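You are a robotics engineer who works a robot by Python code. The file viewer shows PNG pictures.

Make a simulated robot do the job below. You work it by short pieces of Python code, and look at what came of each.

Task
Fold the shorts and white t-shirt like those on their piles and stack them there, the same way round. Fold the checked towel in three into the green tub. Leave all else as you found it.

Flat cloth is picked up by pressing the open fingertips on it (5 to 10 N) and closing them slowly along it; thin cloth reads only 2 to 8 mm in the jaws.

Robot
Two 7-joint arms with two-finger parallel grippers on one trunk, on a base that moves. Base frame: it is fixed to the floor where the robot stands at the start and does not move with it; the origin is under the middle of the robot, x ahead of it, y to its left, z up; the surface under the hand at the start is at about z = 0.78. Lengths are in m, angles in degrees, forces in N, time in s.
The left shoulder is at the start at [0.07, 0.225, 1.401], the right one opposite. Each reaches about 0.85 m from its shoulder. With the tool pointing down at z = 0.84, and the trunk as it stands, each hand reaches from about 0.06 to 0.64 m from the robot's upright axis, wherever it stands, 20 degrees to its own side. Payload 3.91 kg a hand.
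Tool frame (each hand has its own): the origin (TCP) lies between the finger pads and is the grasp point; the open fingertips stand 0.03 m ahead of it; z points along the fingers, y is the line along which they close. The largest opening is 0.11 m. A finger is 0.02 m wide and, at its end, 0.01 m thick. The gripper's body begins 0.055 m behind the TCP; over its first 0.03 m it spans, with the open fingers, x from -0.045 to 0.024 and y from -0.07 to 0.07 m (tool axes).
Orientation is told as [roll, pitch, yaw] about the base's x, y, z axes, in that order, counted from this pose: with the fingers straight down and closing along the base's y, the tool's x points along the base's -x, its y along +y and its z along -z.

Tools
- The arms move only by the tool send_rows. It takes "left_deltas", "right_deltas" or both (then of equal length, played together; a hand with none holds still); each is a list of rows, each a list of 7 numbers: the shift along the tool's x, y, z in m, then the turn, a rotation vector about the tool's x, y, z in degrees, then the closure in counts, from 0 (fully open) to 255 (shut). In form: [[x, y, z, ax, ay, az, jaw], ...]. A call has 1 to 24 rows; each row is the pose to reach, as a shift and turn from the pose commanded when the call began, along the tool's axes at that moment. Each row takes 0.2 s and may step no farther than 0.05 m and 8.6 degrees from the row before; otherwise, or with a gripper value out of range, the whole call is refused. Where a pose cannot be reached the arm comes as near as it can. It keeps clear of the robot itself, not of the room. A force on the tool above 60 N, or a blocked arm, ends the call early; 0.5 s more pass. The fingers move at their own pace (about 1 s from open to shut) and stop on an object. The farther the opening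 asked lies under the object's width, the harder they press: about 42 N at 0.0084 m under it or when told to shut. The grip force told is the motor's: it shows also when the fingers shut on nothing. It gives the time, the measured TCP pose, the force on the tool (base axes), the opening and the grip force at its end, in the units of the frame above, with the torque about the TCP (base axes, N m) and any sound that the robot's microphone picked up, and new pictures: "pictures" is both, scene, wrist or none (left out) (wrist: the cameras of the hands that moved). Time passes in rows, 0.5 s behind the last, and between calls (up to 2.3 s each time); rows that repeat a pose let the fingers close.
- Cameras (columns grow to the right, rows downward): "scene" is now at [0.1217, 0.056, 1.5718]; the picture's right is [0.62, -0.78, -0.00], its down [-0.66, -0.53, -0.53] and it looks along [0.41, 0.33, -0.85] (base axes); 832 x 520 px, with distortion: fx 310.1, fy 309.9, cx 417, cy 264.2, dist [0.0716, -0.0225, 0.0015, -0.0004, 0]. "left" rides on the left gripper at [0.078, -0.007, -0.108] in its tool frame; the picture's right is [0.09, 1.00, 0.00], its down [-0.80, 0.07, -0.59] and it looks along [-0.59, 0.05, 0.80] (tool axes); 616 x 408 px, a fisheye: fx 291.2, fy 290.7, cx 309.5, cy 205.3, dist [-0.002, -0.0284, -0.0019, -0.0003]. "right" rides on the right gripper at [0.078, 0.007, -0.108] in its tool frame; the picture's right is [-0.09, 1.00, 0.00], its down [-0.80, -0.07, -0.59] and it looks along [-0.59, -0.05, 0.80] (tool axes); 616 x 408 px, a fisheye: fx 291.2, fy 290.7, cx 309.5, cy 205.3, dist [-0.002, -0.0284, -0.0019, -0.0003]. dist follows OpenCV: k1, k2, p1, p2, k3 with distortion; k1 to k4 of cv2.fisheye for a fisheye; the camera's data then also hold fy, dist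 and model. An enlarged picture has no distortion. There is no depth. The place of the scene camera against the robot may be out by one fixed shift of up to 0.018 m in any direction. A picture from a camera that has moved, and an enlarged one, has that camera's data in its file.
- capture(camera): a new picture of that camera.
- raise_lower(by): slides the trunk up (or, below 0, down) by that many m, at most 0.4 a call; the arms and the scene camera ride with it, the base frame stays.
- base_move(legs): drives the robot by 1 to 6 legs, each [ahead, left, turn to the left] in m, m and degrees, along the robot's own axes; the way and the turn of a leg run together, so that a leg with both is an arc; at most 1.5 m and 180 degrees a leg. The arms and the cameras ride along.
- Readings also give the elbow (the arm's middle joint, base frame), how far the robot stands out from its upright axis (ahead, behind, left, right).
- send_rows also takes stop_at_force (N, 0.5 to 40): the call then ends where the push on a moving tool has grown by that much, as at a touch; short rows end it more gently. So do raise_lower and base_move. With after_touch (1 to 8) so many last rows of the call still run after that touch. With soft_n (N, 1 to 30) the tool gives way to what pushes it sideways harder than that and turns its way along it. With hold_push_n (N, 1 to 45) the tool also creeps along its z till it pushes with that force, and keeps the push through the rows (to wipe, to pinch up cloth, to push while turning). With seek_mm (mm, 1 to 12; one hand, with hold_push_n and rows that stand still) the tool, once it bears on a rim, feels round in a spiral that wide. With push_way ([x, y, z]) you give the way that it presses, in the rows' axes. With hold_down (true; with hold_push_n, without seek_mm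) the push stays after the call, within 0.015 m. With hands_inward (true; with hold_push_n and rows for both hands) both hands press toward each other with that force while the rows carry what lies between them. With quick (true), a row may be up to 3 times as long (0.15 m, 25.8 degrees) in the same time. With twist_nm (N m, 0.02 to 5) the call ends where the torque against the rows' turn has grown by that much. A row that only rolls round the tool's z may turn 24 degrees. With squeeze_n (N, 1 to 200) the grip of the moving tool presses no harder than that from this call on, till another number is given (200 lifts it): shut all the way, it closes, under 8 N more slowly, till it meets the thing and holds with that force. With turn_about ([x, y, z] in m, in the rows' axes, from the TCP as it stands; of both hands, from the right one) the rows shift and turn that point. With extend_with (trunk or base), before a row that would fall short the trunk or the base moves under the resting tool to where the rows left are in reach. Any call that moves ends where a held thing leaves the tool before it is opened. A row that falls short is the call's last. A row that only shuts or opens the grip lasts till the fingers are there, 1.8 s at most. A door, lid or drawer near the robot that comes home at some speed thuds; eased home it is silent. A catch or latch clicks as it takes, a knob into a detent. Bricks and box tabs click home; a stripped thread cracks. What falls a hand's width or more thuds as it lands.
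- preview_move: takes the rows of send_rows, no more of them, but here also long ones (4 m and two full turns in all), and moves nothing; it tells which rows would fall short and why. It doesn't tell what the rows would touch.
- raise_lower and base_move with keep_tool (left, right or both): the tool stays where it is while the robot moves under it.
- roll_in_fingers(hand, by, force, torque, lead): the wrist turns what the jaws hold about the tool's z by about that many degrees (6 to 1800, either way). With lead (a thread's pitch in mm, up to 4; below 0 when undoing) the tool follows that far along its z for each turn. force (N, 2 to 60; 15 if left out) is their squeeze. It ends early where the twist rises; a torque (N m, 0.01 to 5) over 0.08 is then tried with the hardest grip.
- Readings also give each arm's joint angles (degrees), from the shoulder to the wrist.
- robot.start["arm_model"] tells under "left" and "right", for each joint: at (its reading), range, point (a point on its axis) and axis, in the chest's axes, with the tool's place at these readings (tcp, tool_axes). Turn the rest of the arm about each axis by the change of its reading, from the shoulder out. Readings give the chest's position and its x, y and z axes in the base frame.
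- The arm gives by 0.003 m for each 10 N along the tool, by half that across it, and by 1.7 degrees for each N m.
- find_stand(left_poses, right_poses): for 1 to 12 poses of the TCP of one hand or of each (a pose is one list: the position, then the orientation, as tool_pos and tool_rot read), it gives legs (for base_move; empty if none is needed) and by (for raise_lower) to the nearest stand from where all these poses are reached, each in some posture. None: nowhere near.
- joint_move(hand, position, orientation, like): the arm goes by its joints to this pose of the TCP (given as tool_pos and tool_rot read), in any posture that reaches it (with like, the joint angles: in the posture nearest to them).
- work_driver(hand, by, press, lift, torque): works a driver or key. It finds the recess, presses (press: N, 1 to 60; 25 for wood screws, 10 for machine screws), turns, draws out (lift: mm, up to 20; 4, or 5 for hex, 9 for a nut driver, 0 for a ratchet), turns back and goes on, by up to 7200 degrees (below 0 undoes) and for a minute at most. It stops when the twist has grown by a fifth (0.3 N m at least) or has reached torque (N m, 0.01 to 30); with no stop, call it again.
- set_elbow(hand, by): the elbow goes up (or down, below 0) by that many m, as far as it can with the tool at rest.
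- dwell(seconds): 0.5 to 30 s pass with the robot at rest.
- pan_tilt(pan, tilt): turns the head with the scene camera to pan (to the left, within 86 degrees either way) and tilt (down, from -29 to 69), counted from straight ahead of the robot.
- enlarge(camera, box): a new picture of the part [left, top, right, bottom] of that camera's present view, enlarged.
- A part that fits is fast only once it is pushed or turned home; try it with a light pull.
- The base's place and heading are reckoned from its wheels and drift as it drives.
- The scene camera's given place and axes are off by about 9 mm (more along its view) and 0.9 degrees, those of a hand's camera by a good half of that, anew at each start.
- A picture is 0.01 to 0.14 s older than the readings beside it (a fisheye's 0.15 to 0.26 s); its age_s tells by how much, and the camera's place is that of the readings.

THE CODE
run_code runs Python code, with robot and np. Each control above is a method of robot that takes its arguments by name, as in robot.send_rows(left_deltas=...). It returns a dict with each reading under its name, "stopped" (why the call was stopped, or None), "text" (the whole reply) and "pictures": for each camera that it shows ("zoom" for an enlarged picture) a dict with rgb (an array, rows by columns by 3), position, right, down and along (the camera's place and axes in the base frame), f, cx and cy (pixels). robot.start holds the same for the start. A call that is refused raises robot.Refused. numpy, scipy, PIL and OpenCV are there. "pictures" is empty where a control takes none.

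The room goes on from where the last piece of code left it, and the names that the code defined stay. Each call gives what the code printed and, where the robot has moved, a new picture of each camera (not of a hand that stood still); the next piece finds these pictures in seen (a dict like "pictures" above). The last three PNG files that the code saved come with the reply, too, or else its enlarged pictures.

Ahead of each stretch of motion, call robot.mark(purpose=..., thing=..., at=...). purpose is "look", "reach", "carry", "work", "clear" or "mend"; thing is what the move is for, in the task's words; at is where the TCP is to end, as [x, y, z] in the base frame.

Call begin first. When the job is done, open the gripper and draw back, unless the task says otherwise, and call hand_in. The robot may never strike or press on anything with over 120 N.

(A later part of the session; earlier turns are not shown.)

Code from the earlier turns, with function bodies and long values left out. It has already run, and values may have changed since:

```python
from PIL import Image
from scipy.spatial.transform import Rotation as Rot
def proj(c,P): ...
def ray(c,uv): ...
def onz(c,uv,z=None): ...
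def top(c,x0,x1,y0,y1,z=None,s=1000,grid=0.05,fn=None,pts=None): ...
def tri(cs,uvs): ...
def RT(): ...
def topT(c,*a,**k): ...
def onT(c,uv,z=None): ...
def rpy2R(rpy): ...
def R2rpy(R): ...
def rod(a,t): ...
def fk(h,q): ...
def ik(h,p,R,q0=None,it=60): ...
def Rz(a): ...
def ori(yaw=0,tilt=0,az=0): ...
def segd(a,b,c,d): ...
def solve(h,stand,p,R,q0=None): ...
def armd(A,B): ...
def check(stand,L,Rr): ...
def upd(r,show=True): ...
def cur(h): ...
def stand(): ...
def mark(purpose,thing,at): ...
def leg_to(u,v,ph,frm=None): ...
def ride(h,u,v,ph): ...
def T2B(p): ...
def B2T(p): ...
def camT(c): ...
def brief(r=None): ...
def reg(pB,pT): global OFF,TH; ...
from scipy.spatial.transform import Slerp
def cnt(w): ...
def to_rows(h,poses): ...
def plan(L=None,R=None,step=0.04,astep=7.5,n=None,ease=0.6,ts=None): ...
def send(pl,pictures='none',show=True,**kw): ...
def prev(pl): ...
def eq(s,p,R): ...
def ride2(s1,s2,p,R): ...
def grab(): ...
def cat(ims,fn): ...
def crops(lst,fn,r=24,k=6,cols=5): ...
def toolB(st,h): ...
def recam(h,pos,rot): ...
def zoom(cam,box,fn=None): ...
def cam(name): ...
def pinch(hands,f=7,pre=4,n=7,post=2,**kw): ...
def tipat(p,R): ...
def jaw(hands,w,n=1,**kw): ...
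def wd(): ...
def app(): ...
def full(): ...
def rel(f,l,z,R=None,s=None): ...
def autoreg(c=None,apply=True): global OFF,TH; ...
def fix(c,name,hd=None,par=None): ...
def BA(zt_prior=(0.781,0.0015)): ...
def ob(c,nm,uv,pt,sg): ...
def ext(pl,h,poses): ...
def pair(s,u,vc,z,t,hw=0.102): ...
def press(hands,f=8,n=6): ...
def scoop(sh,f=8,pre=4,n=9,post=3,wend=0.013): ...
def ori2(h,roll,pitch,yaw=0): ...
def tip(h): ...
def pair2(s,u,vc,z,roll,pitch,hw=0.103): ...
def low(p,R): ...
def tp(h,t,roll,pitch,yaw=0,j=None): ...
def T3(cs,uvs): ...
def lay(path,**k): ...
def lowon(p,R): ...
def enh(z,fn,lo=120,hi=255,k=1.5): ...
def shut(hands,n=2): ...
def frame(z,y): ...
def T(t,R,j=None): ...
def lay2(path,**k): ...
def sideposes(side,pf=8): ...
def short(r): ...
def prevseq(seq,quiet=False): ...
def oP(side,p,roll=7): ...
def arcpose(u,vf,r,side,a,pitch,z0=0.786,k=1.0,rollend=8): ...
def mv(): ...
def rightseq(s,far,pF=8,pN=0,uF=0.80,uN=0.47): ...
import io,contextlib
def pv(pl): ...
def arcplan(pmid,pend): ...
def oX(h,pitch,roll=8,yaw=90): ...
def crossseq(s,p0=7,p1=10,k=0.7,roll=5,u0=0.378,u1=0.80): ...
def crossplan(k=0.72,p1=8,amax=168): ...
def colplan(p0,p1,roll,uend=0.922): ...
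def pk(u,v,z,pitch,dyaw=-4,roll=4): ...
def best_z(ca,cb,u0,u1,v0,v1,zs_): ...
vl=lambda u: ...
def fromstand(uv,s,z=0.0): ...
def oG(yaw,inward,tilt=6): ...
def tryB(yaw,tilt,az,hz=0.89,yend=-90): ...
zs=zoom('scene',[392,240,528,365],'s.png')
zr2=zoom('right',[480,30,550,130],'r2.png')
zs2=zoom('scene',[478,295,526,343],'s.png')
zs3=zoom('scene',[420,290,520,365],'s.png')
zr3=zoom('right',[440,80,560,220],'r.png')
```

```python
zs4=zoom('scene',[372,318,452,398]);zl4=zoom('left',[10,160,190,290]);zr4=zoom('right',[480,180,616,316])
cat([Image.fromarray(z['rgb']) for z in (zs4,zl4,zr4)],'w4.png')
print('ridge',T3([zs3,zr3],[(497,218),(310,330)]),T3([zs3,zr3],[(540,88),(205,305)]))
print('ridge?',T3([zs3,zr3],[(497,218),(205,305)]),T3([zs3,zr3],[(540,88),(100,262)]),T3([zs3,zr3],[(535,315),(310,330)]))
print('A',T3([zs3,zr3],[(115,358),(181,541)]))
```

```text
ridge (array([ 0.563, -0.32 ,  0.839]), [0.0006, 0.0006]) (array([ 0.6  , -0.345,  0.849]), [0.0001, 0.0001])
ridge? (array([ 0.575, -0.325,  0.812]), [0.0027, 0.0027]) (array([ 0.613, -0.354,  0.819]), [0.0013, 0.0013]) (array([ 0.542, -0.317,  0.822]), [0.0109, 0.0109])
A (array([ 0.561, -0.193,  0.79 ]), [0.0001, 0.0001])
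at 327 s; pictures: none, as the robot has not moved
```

View /workdir/runs/start0/w4.png

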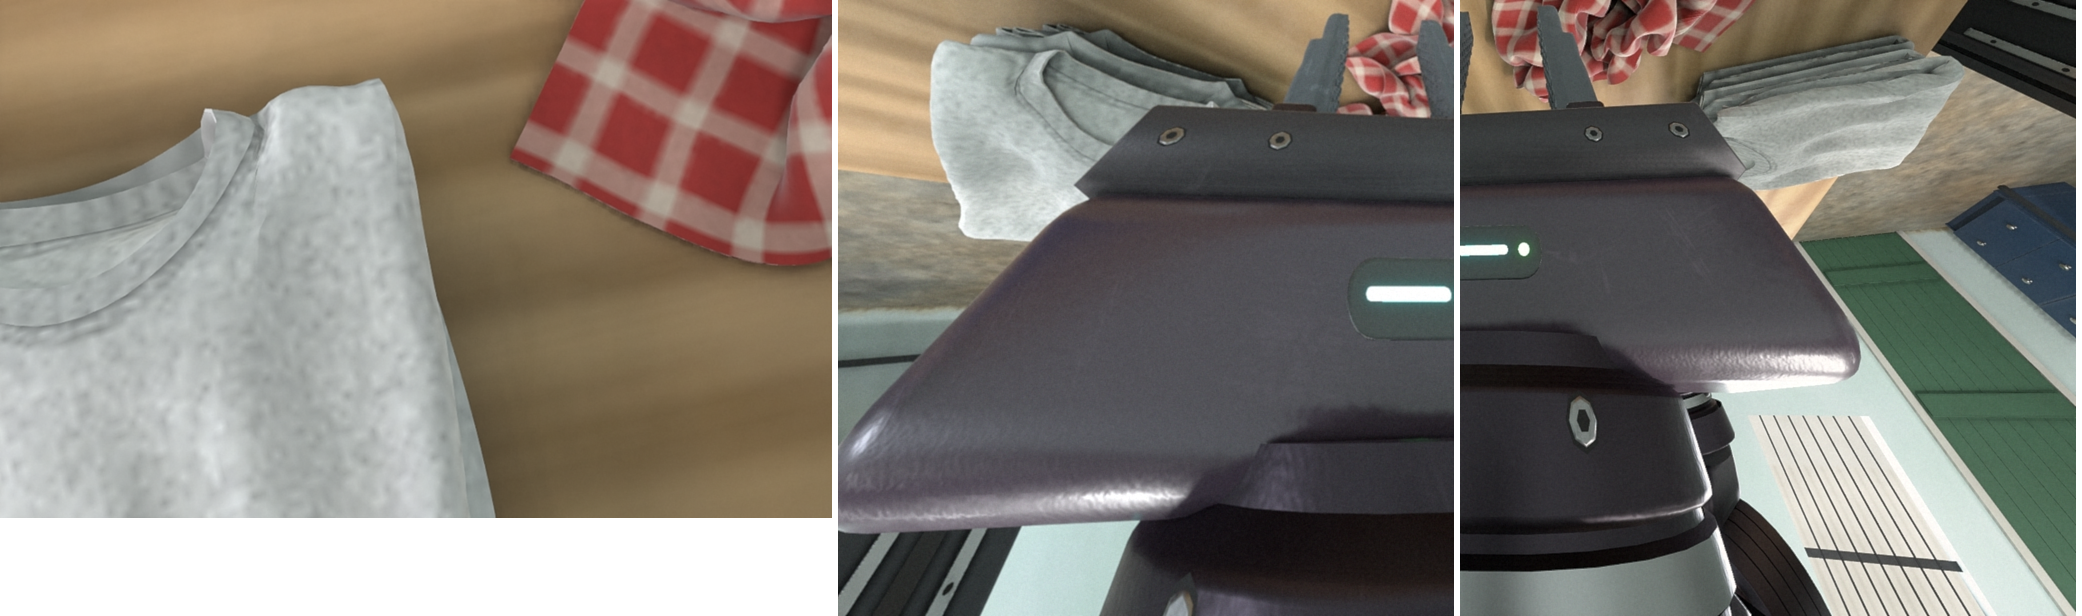

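```python
def oD(a=45,lean=12,top=True):
    l=np.array([0.83,-0.56,0]);n=np.array([0.56,0.83,0]);b=np.radians(lean)
    s=-np.sin(b)*n+np.array([0,0,-np.cos(b)]);z=np.sin(np.radians(a))*l+np.cos(np.radians(a))*s
    y=-np.cos(b)*n+np.array([0,0,np.sin(b)])
    return frame(z,y if top else -y)
tD=np.array([0.579,-0.369,0.829]);tA=[0.556,-0.208,0.785]
RA=oG(-150,-60,7)
for a,lean,top_ in [(45,12,True),(35,12,True),(35,5,True),(45,12,False),(35,10,False)]:
    RD=oD(a,lean,top_);s=stand()
    Lw=T([0.66,-0.08,0.92],oG(-145,-50,10))[:2]
    Rh=oX('right',15,35) if top_ else oX('right',15,35)@Rz(180)
    pl=plan(L=[Lw,Lw],R=[T(tD-0.07*RD[:,2]+[0,0,0.02],RD),T(tD,RD)],step=0.048,astep=8)
    seq=[(Lw,T([0.57,-0.45,0.88],Rh)[:2]),(T([0.556,-0.208,0.87],RA)[:2],T([0.57,-0.45,0.88],Rh)[:2]),(T(tA,RA)[:2],T([0.57,-0.45,0.88],Rh)[:2])]
    P={'left':pl['left']+[l+(0,) for l,r in seq],'right':pl['right']+[r+(0,) for l,r in seq]}
    with contextlib.redirect_stdout(io.StringIO()): r=prev(P)
    print(a,lean,top_,len(P['left']),r['text'][:330])
```

```text
45 12 True 19 every row is in reach
35 12 True 18 every row is in reach
35 5 True 18 every row is in reach
45 12 False 23 right hand would fall short: row 13, 14, 15, 16, 17, 18, 19, 20 (row 13: joint 5, 7 at its end (1 is at the shoulder); short by 0.004 m and 8.0 degrees; another posture of the arm reaches the last pose; with extend_with the robot looks for a place from which the rows are in reach)
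35 10 False 23 right hand would fall short: row 14, 15, 16, 17, 18, 19 (row 14: joint 5, 7 at its end (1 is at the shoulder); short by 0.004 m and 8.0 degrees; another posture of the arm reaches the last pose; with extend_with the robot looks for a place from which the rows are in reach)
at 327 s; pictures: scene
```

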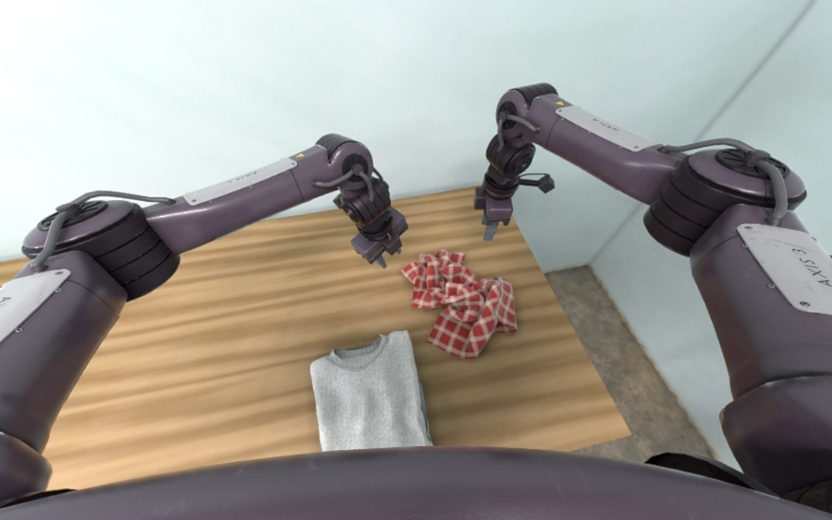

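```python
RD=oD(45,12,True);Lw=T([0.66,-0.08,0.92],oG(-145,-50,10))[:2]
pre=tD-0.052*RD[:,2]
pl=plan(L=[Lw,Lw],R=[T(tD-0.07*RD[:,2]+[0.02,-0.005,0.025],RD,cnt(0.028)),T(pre,RD)],step=0.04)
t=pv(pl);print(t)
if t.startswith('every'):
    mark('reach','checked towel',tipat(tD,RD))
    r=send(pl)
    zr5=zoom('right',[200,40,420,260],'r.png');zl5=zoom('left',[150,100,450,300],'l.png')
```

```text
every row is in reach
  >> left joints allow a turn about the tool's z of: [210.0, -150.0]
  >> right joints allow a turn about the tool's z of: [110.0, -230.0]
  >> stops so far: 1
  L [ 0.656 -0.076  0.95 ] dir [ 0.11 -0.14 -0.98] y [ 0.56 -0.81  0.18] F [ 2.3  1.3 -1.9] w 0.0378 gf 0.1 q [78, 33, -93, 102, -73, -17, 21]
  R [ 0.537 -0.326  0.885] dir [ 0.5  -0.52 -0.69] y [-0.55 -0.81  0.21] F [-0.3 -0.6  0.7] w 0.0293 gf 0.1 q [90, -4, -147, 112, -84, -40, 61]
  stand [ 0.191 -0.075 -9.75   1.31 ] t 330.9
at 331 s; pictures: scene, right, left, r.png, l.png
```

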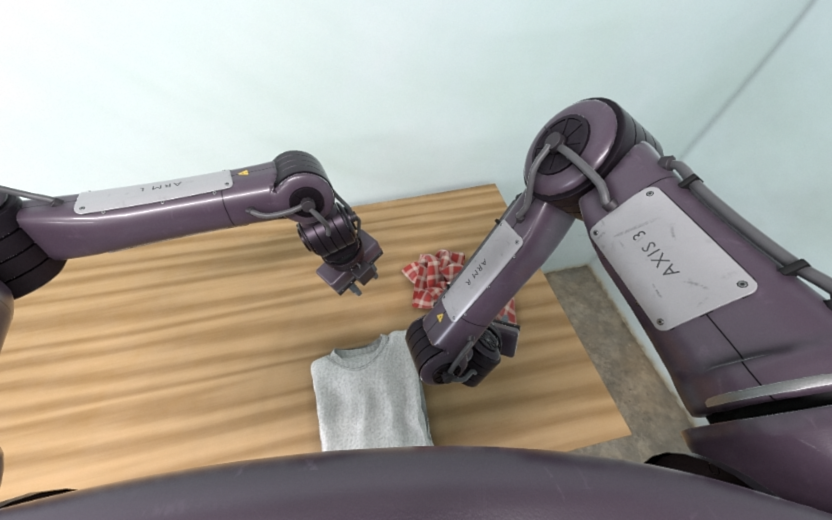

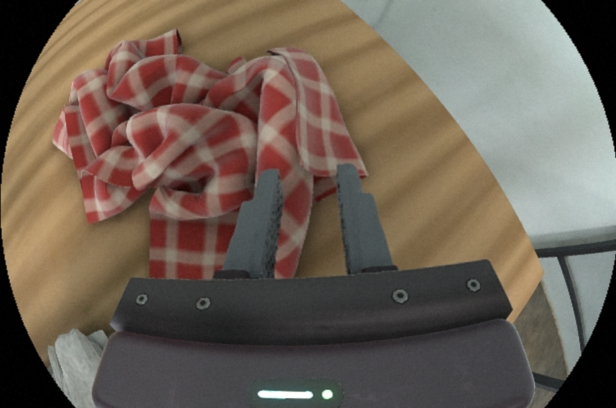

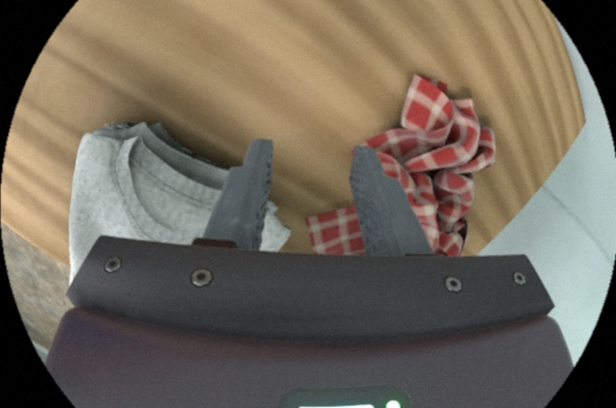

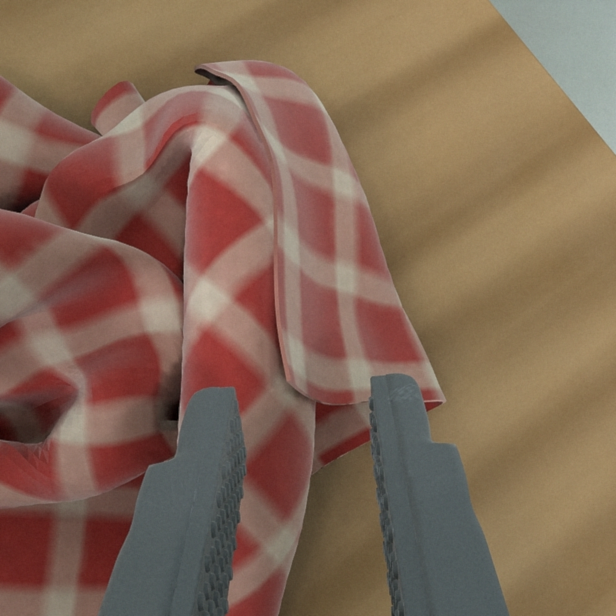

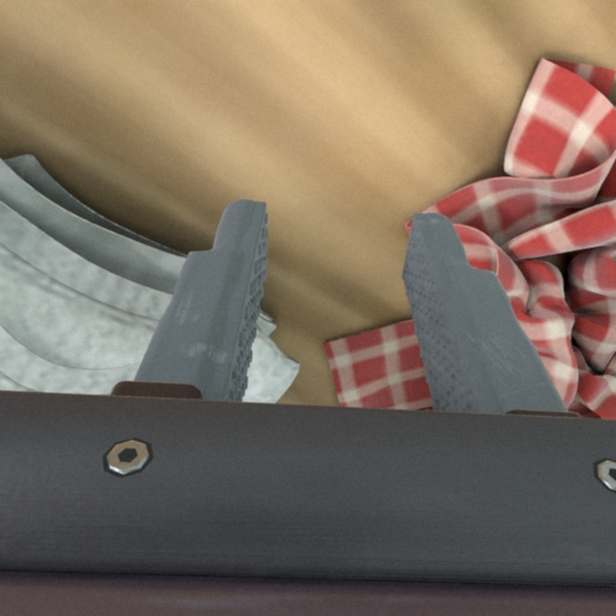

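```python
def tl(p): 
    q,R=cur('right');return ((np.array(p)-tip('right'))@R).round(3)
P={'D':T3([zs2,zr2,zr5],[(340,215),(214,547),(285,372)]),
'x11':T3([zs2,zr2,zr5],[(360,205),(172,512),(300,365)]),
'x21':T3([zs2,zr2,zr5],[(445,270),(174,392),(357,375)]),
'x12':T3([zs2,zr2,zr5],[(398,68),(58,472),(291,258)]),
'ra':T3([zs3,zr3,zr5],[(497,218),(310,330),(207,298)]),
'ra2':T3([zs3,zr3,zr5],[(497,218),(205,305),(207,298)]),
'rb':T3([zs3,zr3,zr5],[(540,88),(205,305),(205,140)]),
'rb2':T3([zs3,zr3,zr5],[(540,88),(100,262),(205,140)]),
'rc':T3([zs3,zr5],[(535,315),(283,548)]),
'rd':T3([zs2,zr5],[(345,240),(300,395)])}
for k,(p,e) in P.items():print(k,p,e,tl(p))
```

```text
D [ 0.566 -0.348  0.847] [0.0034, 0.0017, 0.0039] [-0.001 -0.006  0.022]
x11 [ 0.569 -0.356  0.837] [0.0049, 0.0024, 0.006] [-0.004 -0.004  0.035]
x21 [ 0.559 -0.376  0.816] [0.0047, 0.0014, 0.0053] [-0.02   0.014  0.055]
x12 [ 0.597 -0.374  0.836] [0.0062, 0.0019, 0.0068] [ 0.019 -0.005  0.059]
ra [ 0.573 -0.329  0.851] [0.0177, 0.0007, 0.0178] [ 0.001 -0.025  0.013]
ra2 [ 0.584 -0.334  0.826] [0.0174, 0.0034, 0.0176] [-0.008 -0.032  0.038]
rb [ 0.606 -0.351  0.862] [0.0137, 0.0017, 0.0133] [ 0.037 -0.023  0.033]
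rb2 [ 0.619 -0.361  0.836] [0.0157, 0.0026, 0.0149] [ 0.03  -0.027  0.063]
rc [ 0.527 -0.318  0.847] [0.0007, 0.0007] [-0.036 -0.009 -0.013]
rd [ 0.549 -0.335  0.886] [0.0003, 0.0003] [ 0.011  0.001 -0.02 ]
at 331 s; pictures: none, as the robot has not moved
```

```python
for k,cs,uv in [('a',[zs3,zr5],[(540,88),(207,298)]),('a3',[zs3,zr3,zr5],[(540,88),(205,305),(207,298)]),('a4',[zs3,zr3,zr5],[(540,88),(310,330),(207,298)]),('c',[zs3,zr5],[(535,315),(283,548)])]:
    p,e=T3(cs,uv);print(k,p,e,tl(p))
zr6=zoom('right',[270,120,350,200],'r.png')
```

```text
a [ 0.563 -0.319  0.93 ] [0.0033, 0.0033] [ 0.046 -0.011 -0.052]
a3 [ 0.596 -0.344  0.845] [0.0049, 0.0018, 0.0058] [ 0.016 -0.026  0.036]
a4 [ 0.586 -0.338  0.868] [0.0051, 0.0019, 0.0041] [ 0.024 -0.021  0.012]
c [ 0.527 -0.318  0.847] [0.0007, 0.0007] [-0.036 -0.009 -0.013]
at 331 s; pictures: r.png
```

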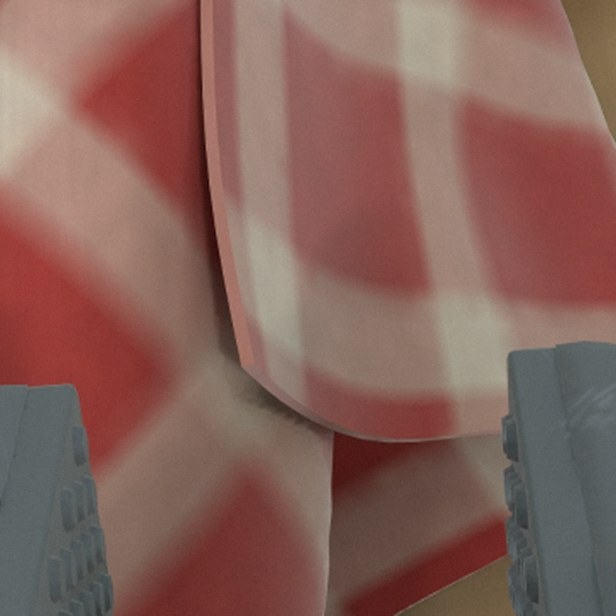

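```python
p,R=cur('right')
pl=plan(R=[(p+R@[0.0,0.002,0.044],R)],step=0.015)
r=send(pl)
zr6=zoom('right',[240,100,380,240],'r.png')
```

```text
>> right joints allow a turn about the tool's z of: [130.0, -220.0]
  >> stops so far: 1
  L [ 0.656 -0.077  0.95 ] dir [ 0.11 -0.14 -0.98] y [ 0.56 -0.81  0.18] F [ 1.2  1.2 -2.1] w 0.0378 gf 0.0 q [78, 33, -93, 102, -73, -17, 21]
  R [ 0.559 -0.351  0.855] dir [ 0.5  -0.52 -0.69] y [-0.55 -0.81  0.21] F [ 0.5 -1.3  0. ] w 0.0293 gf 0.1 q [86, 4, -147, 105, -78, -47, 48]
  stand [ 0.191 -0.075 -9.75   1.31 ] t 332.1
at 332 s; pictures: scene, right, r.png
```

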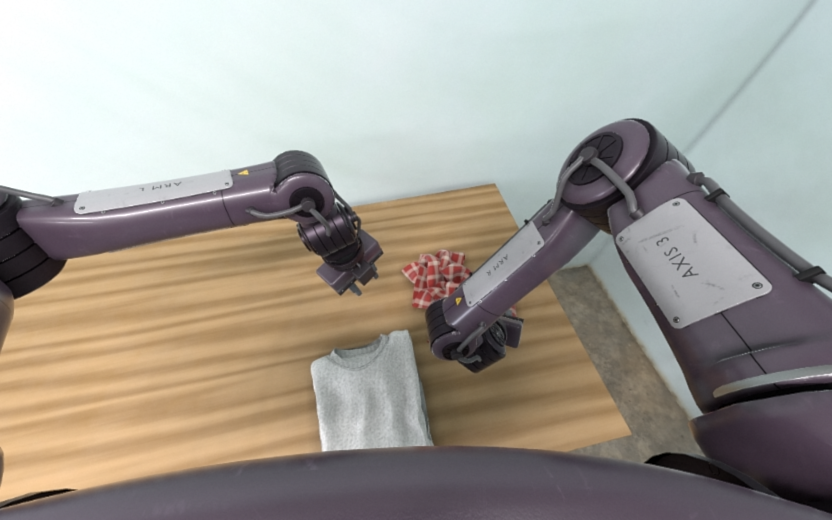

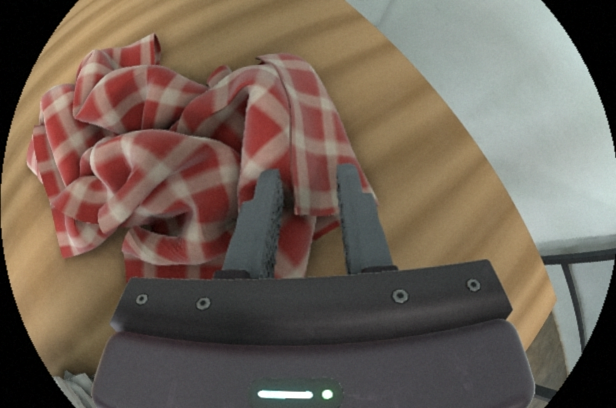

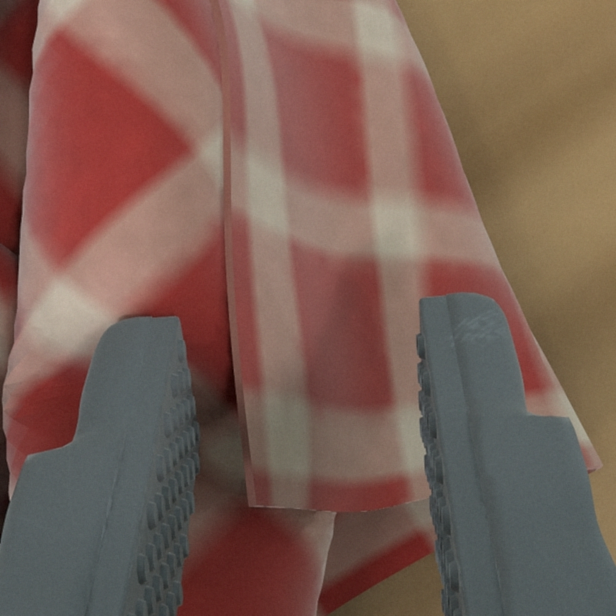

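```python
def raytool(c,uv,h,xs=(-0.015,-0.01,0,0.01)):
    a=onT(c,uv,0.70)[0];b=onT(c,uv,0.90)[0];q,R=cur(h);a=(a-tip(h))@R;b=(b-tip(h))@R
    return [ (a+(b-a)*(x-a[0])/(b[0]-a[0])).round(3) for x in xs]
print(raytool(zr6,(250,505),'right'));print(raytool(zr6,(285,440),'right'))
print(T3([zr5,zr6],[(285,372),(250,505)]),tl(P['D'][0]))
```

```text
[array([-0.015, -0.008, -0.017]), array([-0.01 , -0.007, -0.023]), array([ 0.   , -0.005, -0.036]), array([ 0.01 , -0.003, -0.049])]
[array([-0.015, -0.003, -0.003]), array([-0.01 , -0.003, -0.01 ]), array([ 0.   , -0.002, -0.024]), array([ 0.01 , -0.   , -0.039])]
(array([ 0.559, -0.343,  0.863]), [0.0008, 0.0008]) [-0.002 -0.009 -0.022]
at 332 s; pictures: none, as the robot has not moved
```

```python
p,R=cur('right')
rows=[(p+R@np.array(d),R,jj) for d,jj in [([-0.005,0.001,0.001],cnt(0.028)),([-0.007,0.003,0.002],cnt(0.02)),([-0.007,0.004,0.002],cnt(0.013)),([-0.007,0.005,0.002],255),([-0.007,0.005,0.002],255),([-0.007,0.005,0.002],255),([-0.007,0.005,0.002],255)]]
r=send({'right':rows})
zr6=zoom('right',[240,100,380,240],'r.png')
```

```text
>> right joints allow a turn about the tool's z of: [130.0, -220.0]
  >> stops so far: 1
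  L [ 0.656 -0.077  0.95 ] dir [ 0.11 -0.14 -0.98] y [ 0.56 -0.81  0.18] F [ 1.3  1.2 -2.1] w 0.0378 gf 0.0 q [78, 33, -93, 102, -73, -17, 21]
  R [ 0.552 -0.355  0.85 ] dir [ 0.5  -0.52 -0.69] y [-0.55 -0.81  0.21] F [ 0.1  0.4 -0.5] w 0.0017 gf 42.0 q [84, 5, -146, 105, -78, -48, 48]
  stand [ 0.191 -0.075 -9.75   1.31 ] t 333.9
at 334 s; pictures: scene, right, r.png
```

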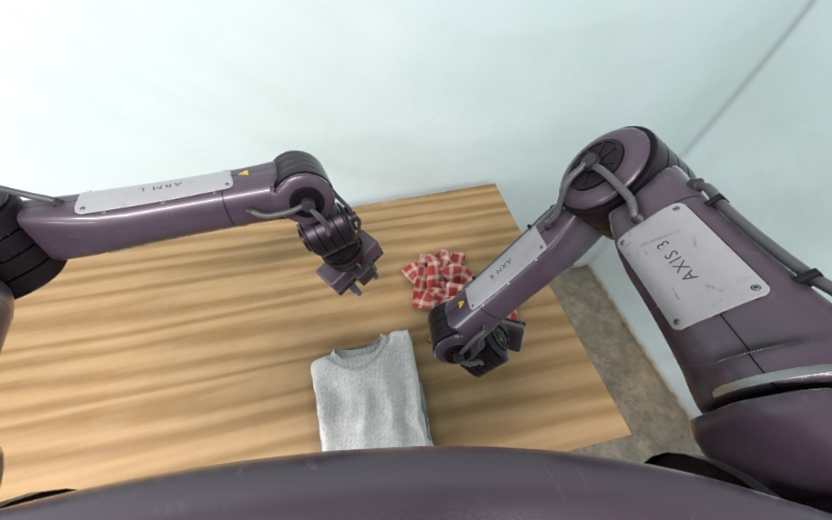

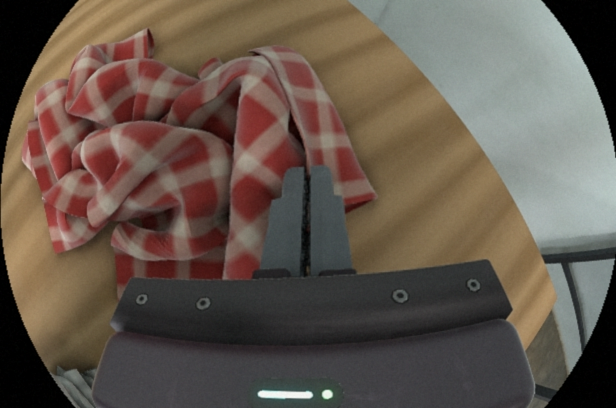

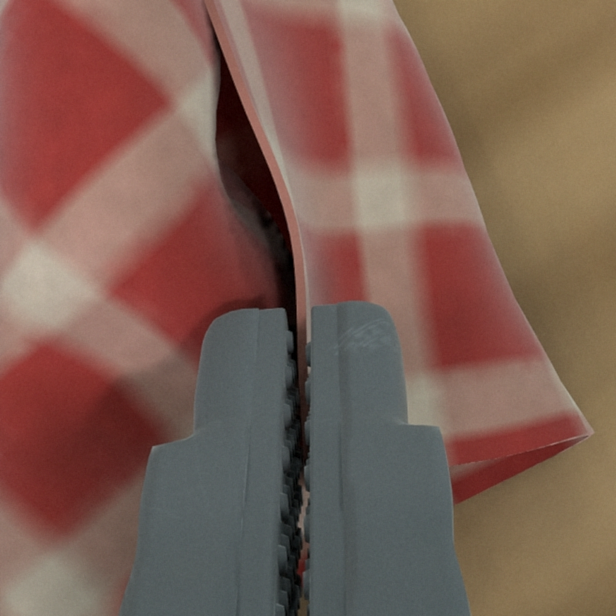

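```python
Rh=oX('right',15,25)
pl=plan(L=[T([0.64,-0.09,0.92],oG(-145,-50,10)),T([0.60,-0.14,0.915],RA),T([0.557,-0.203,0.885],RA)],R=[T([0.565,-0.385,0.862],cur('right')[1]),T([0.57,-0.415,0.875],Slerp([0,1],Rot.from_matrix([cur('right')[1],Rh]))(0.6).as_matrix()),T([0.575,-0.44,0.88],Rh)],step=0.03)
t=pv(ext(pl,0,{'left':[T(tA,RA)[:2]],'right':[T([0.575,-0.44,0.88],Rh)[:2]]}));print(t,len(pl['left']))
if t.startswith('every'):
    mark('reach','checked towel',tipat(tA,RA))
    r=send(pl)
    c=cam('scene');cl,cr=cam('left'),cam('right')
    cat([topT(x,0.46,0.68,-0.36,-0.10,z=0.785,s=2400) for x in (c,cl,cr)],'t.png')
```

```text
every row is in reach 16
  >> left joints allow a turn about the tool's z of: [230.0, -140.0]
  >> right joints allow a turn about the tool's z of: [160.0, -190.0]
  >> stops so far: 1
  L [ 0.554 -0.199  0.914] dir [ 0.06 -0.1  -0.99] y [ 0.49 -0.86  0.12] F [ 1.   1.8 -0.2] w 0.0378 gf 0.1 q [78, 7, -102, 95, -72, -17, 36]
  R [ 0.567 -0.452  0.906] dir [ 0.24  0.43 -0.87] y [-0.96 -0.   -0.26] F [-0.  -0.9  0.9] w 0.0017 gf 42.2 q [88, 76, -120, 102, -38, 14, 12]
  stand [ 0.191 -0.075 -9.75   1.309] t 338.3
at 338 s; pictures: scene, right, left, t.png
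```

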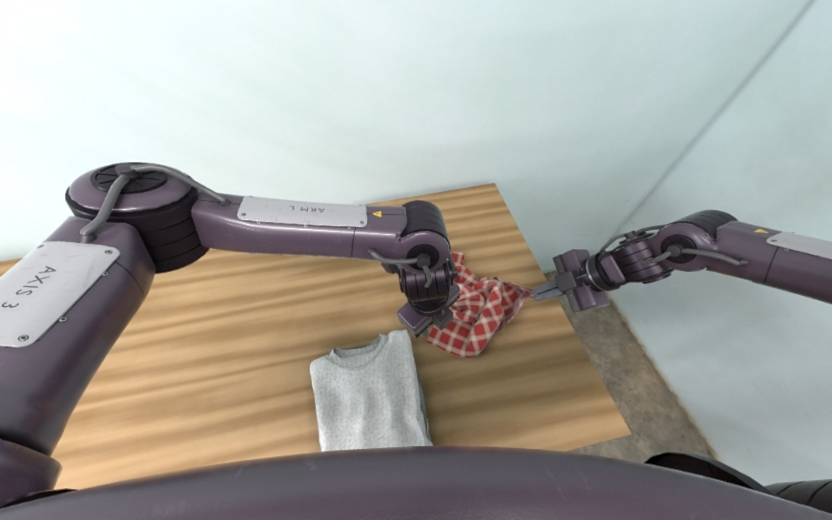

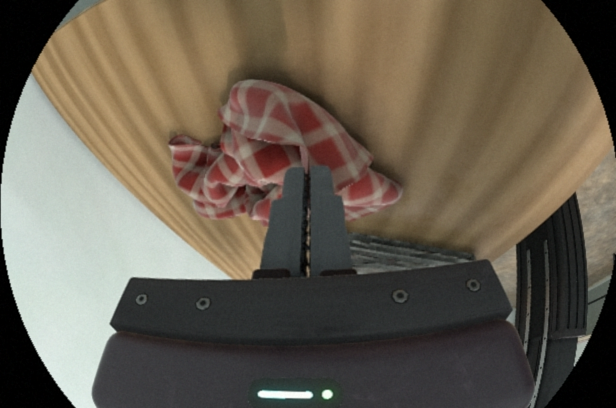

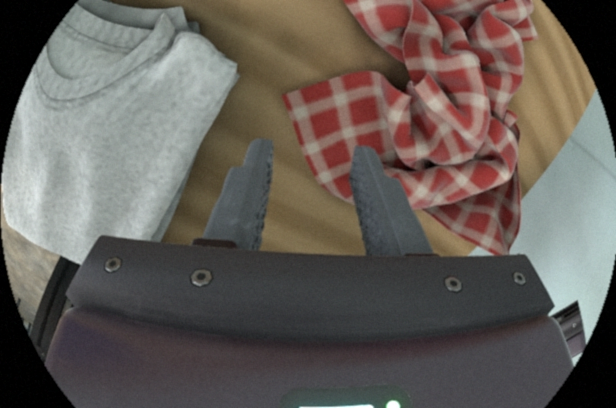

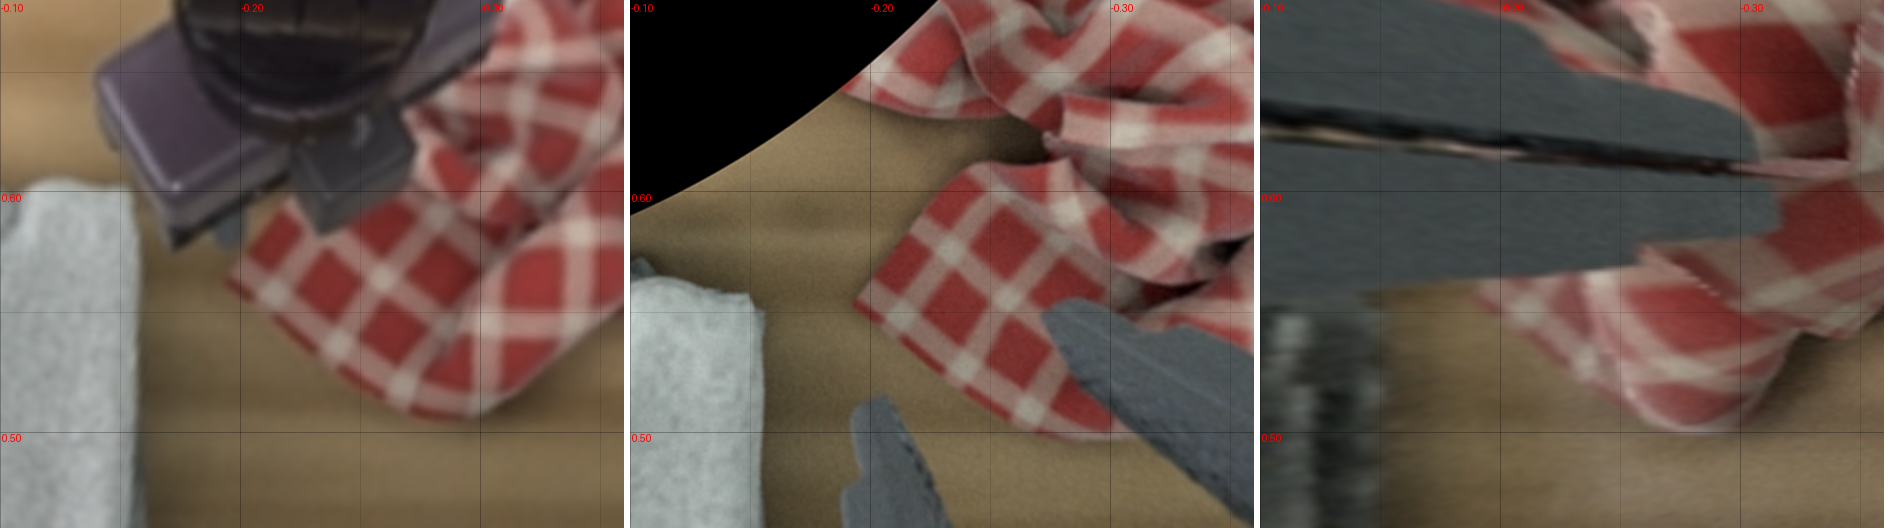

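```python
tA=[0.557,-0.209,0.790]
pl=plan(L=[T(tA,RA)],step=0.025)
r=send(pl)
if not r['stopped']:
    r=scoop({'left':[0.0054,-0.0096,0]},f=7,pre=8,n=7)
    print(tip('left').round(3))
    zl=zoom('left',[220,50,420,250],'l.png')
```

```text
>> left joints allow a turn about the tool's z of: [230.0, -300.0]
  >> stops so far: 1
  L [ 0.555 -0.206  0.82 ] dir [ 0.06 -0.1  -0.99] y [ 0.49 -0.86  0.12] F [1.7 1.2 0.2] w 0.0378 gf 0.1 q [70, 3, -110, 82, -59, -20, 26]
  R [ 0.567 -0.452  0.906] dir [ 0.24  0.43 -0.87] y [-0.97 -0.   -0.26] F [-0.2 -0.5  1.2] w 0.0017 gf 41.4 q [87, 76, -120, 102, -38, 14, 12]
  stand [ 0.191 -0.075 -9.75   1.31 ] t 339.6
  >> left joints allow a turn about the tool's z of: [220.0, -280.0]
  >> stops so far: 1
  L [ 0.562 -0.217  0.811] dir [ 0.06 -0.11 -0.99] y [ 0.5  -0.86  0.12] F [-0.1  2.8  6.4] w 0.0019 gf 41.7 q [68, 0, -110, 77, -58, -20, 24]
  R [ 0.567 -0.452  0.906] dir [ 0.24  0.43 -0.87] y [-0.96 -0.   -0.26] F [ 0.2 -0.4  1.6] w 0.0017 gf 42.1 q [87, 76, -120, 102, -38, 14, 12]
  stand [ 0.191 -0.075 -9.75   1.31 ] t 343.9
[ 0.564 -0.22   0.782]
at 344 s; pictures: scene, left, l.png
```

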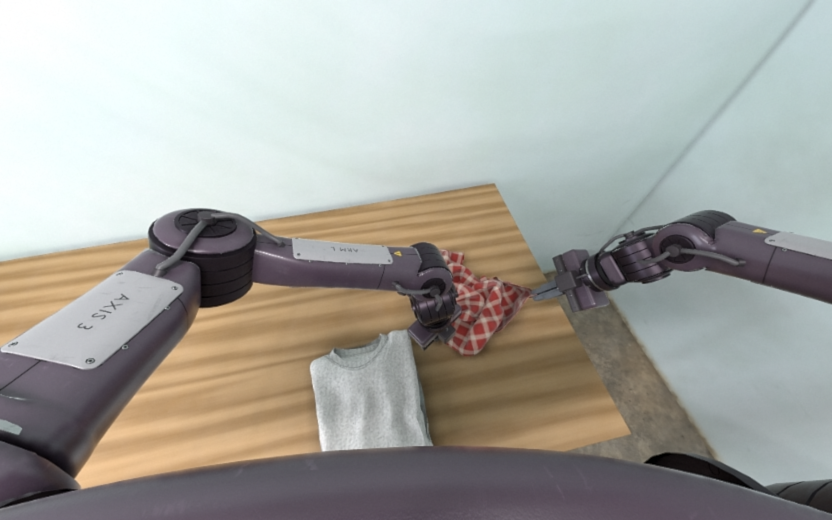

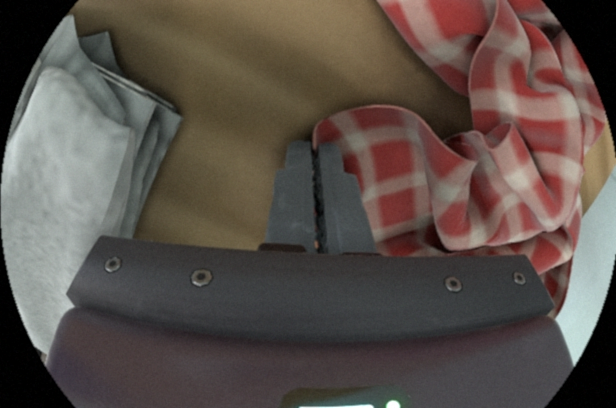

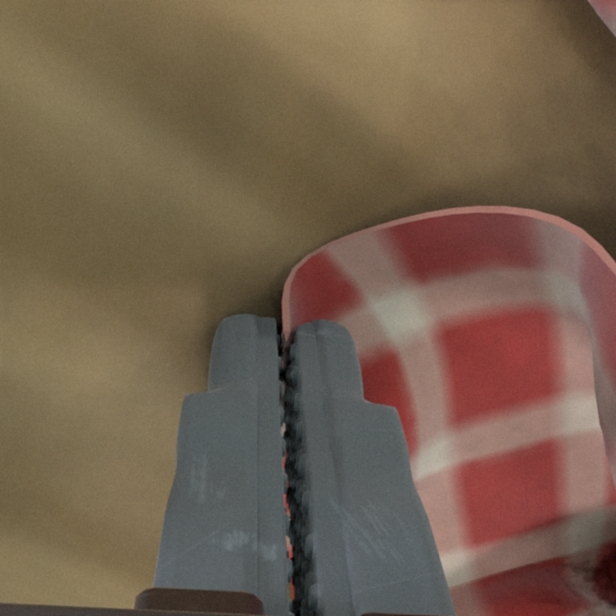

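```python
wayL=[T([0.575,-0.218,0.85],Rz(20)@RA),T([0.64,-0.195,0.97],oX('left',25,12)),T([0.72,-0.17,1.15],oX('left',55,20))]
wayR=[T([0.585,-0.445,0.91],oX('right',17,25)),T([0.64,-0.445,0.99],oX('right',28,25)),T([0.70,-0.435,1.15],oX('right',55,25))]
pl=plan(L=wayL,R=wayR,step=0.035)
t=pv(pl);print(t,len(pl['left']))
if t.startswith('every'):
    mark('carry','checked towel',wayR[-1][0])
    r=send(pl)
    zs=zoom('scene',[380,110,660,340],'s.png')
```

```text
every row is in reach 16
  >> left joints allow a turn about the tool's z of: [290.0, -90.0]
  >> right joints allow a turn about the tool's z of: [160.0, -180.0]
  >> stops so far: 1
  L [ 0.697 -0.159  1.163] dir [ 0.77 -0.34 -0.54] y [ 0.57 -0.    0.82] F [ 2.   1.7 -4.1] w 0.0017 gf 42.1 q [102, 27, -96, 121, -71, -48, 88]
  R [ 0.678 -0.448  1.166] dir [ 0.75  0.42 -0.52] y [-0.57 -0.   -0.82] F [ 0.7 -0.5 -2.2] w 0.0017 gf 41.8 q [101, 89, -102, 116, -31, 10, 9]
  stand [ 0.191 -0.075 -9.75   1.31 ] t 347.6
at 348 s; pictures: scene, right, left, s.png
```

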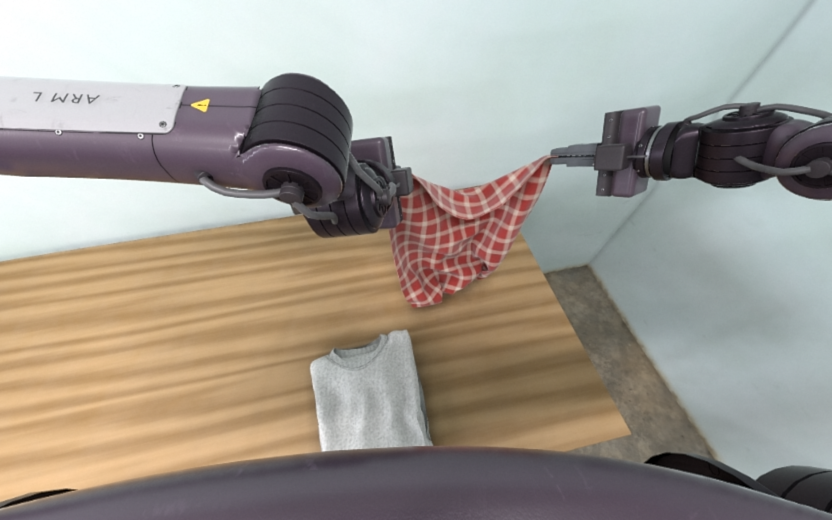

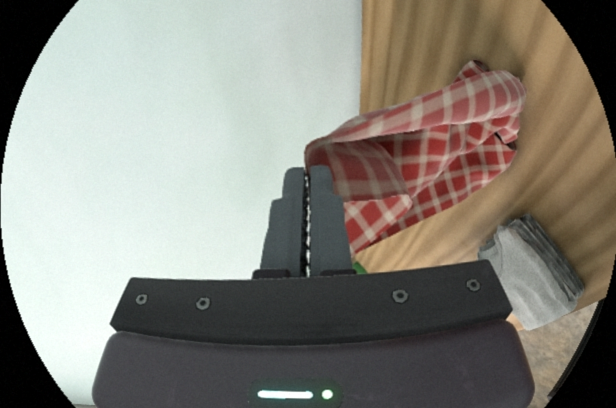

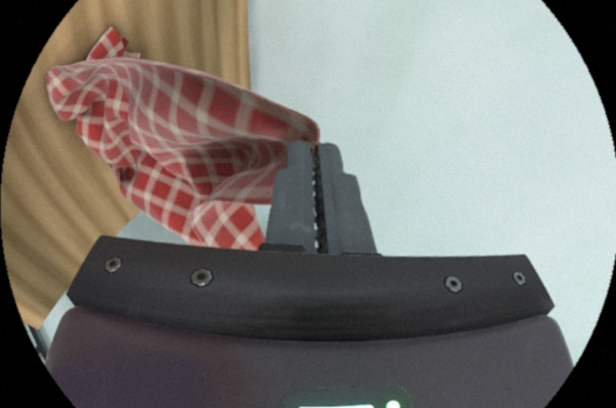

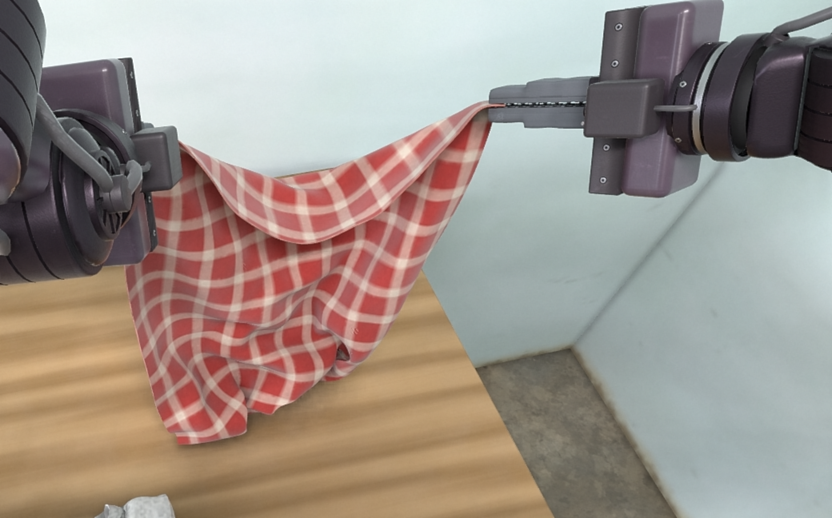

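```python
zr=zoom('right',[290,100,450,260],'r.png');zs=zoom('scene',[405,140,560,235],'s.png')
print(tip('left').round(3),tip('right').round(3))
```

```text
[ 0.72  -0.17   1.147] [ 0.701 -0.435  1.15 ]
at 349 s; pictures: r.png, s.png
```

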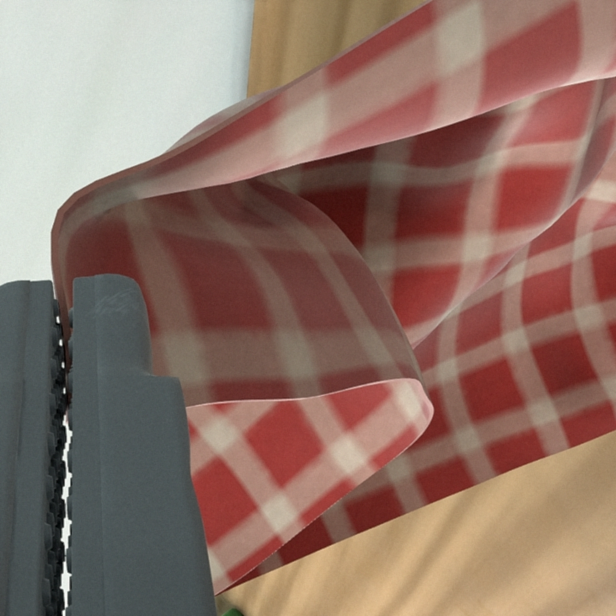

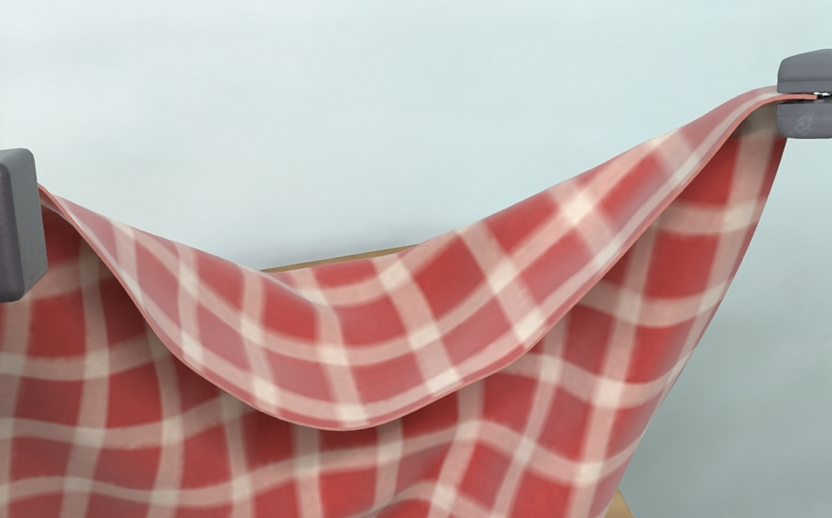

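```python
p,e=T3([zs,zr],[(350,428),(433,410)]);print(p,e)
a,b=tip('left'),tip('right');print(np.linalg.norm(a-p)+np.linalg.norm(b-p))
def tw(u,v,z,pitch,sep=0.35,roll=22,yaw=0):
    d=Rz(yaw)@np.array([0,sep/2,0])
    return T(np.array([u,v,z])+d,Rz(yaw)@oX('left',pitch,roll))[:2],T(np.array([u,v,z])-d,Rz(yaw)@oX('right',pitch,roll))[:2]
s0=stand();sU=s0[:3]+(1.44,)
for zt,pp in [(1.40,70),(1.45,75),(1.5,80)]:
  for ua in (0.10,0.16):
    s=(ua,0.5,0,1.44);sb=(-0.10,0.5,0,1.44)
    seq=[(sU,)+tw(0.74,-0.25,1.33,65,0.33,yaw=-5),(sU,)+tw(0.78,-0.18,zt,pp,yaw=-10),(s,)+tw(0.78,0.5,zt,pp),(s,)+tw(0.88,0.5,zt-0.05,pp),(s,)+tw(0.80,0.5,1.2,65),(s,)+tw(0.62,0.5,1.05,50),(s,)+tw(0.45,0.5,0.92,30),(s,)+tw(0.36,0.5,0.84,15)]
    print(zt,pp,ua,prevseq(seq,True)['text'][:330])
```

```text
[ 0.684 -0.303  1.045] [0.004, 0.004]
0.34112819898400715
1.4 70 0.1 every row is in reach
1.4 70 0.16 every row is in reach
1.45 75 0.1 every row is in reach
1.45 75 0.16 every row is in reach
1.5 80 0.1 every row is in reach
1.5 80 0.16 every row is in reach
at 349 s; pictures: scene
```

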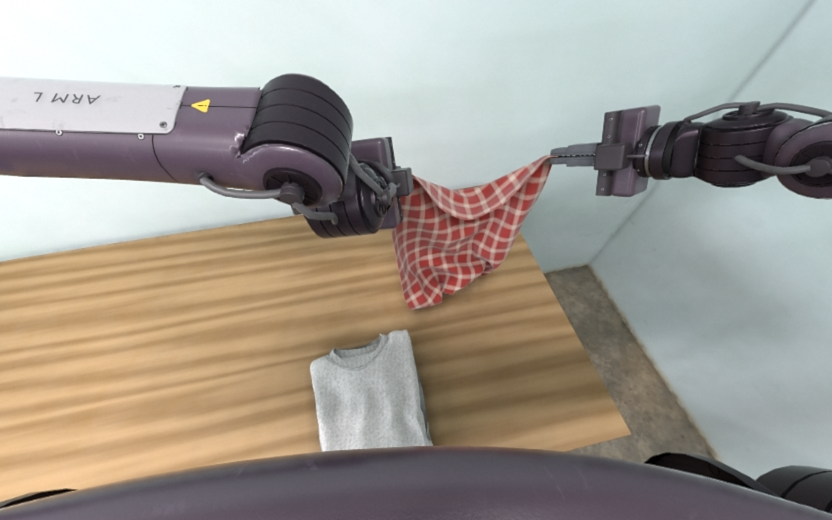

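```python
mark('carry','checked towel',tw(0.78,-0.19,1.45,75,0.342,yaw=-10)[1][0])
r=upd(robot.raise_lower(by=0.13),False)
way=[tw(0.74,-0.27,1.35,65,0.32,yaw=-7),tw(0.79,-0.19,1.45,75,0.342,yaw=-10)]
pl=plan(L=[w[0] for w in way],R=[w[1] for w in way],step=0.03)
t=pv(pl);print(t,len(pl['left']))
if t.startswith('every') and not r['stopped']:
    r=send(pl)
```

```text
every row is in reach 9
  >> left joints allow a turn about the tool's z of: [200.0, -150.0]
  >> right joints allow a turn about the tool's z of: [150.0, -200.0]
  >> stops so far: 1
  L [ 0.795 -0.005  1.458] dir [ 0.82 -0.52 -0.24] y [ 0.26 -0.04  0.97] F [ 4.3  0.1 -2.2] w 0.0017 gf 41.8 q [111, 71, -94, 124, -31, -22, 28]
  R [ 0.731 -0.364  1.458] dir [ 0.95  0.21 -0.24] y [-0.25  0.05 -0.97] F [ 0.9  0.1 -1.4] w 0.0017 gf 42.1 q [114, 76, -97, 124, -30, -20, 26]
  stand [ 0.191 -0.075 -9.75   1.44 ] t 354.4
at 354 s; pictures: scene, right, left
```

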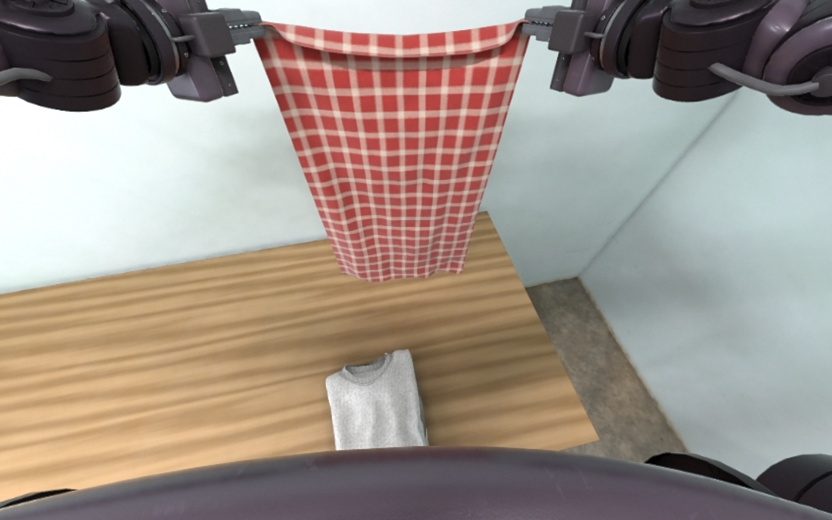

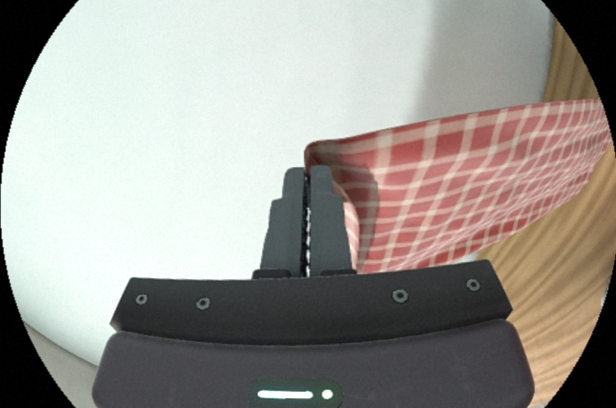

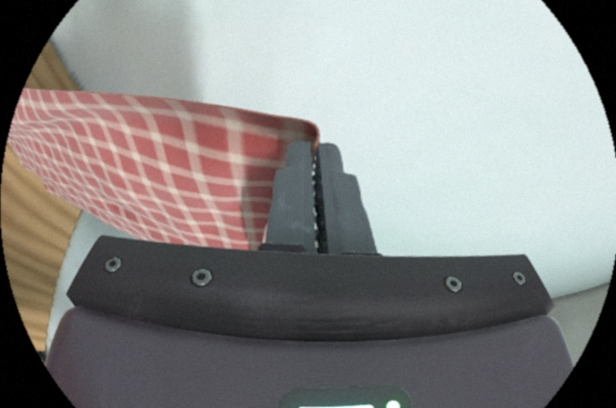

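```python
zs=zoom('scene',[230,0,560,300],'s.png')
a,b=tip('left'),tip('right');print(a.round(3),b.round(3))
def onplane(c,uv,off=0.01):
    p=onT(c,uv,0.5)[0];q=onT(c,uv,1.0)[0];n=np.cross(a-b,[0,0,1]);n/=np.linalg.norm(n)
    t=((a-p)@n+off)/((q-p)@n);return (p+t*(q-p)).round(3)
c=cam('scene')
for uv in [(343,273),(375,281),(420,276),(462,272)]:print(onplane(c,uv))
zb=zoom('scene',[310,170,500,290],'b.png')
```

```text
[ 0.819 -0.021  1.451] [ 0.76  -0.358  1.451]
[ 0.831 -0.011  0.857]
[ 0.816 -0.095  0.803]
[ 0.793 -0.23   0.822]
[ 0.771 -0.353  0.836]
at 357 s; pictures: s.png, b.png
```

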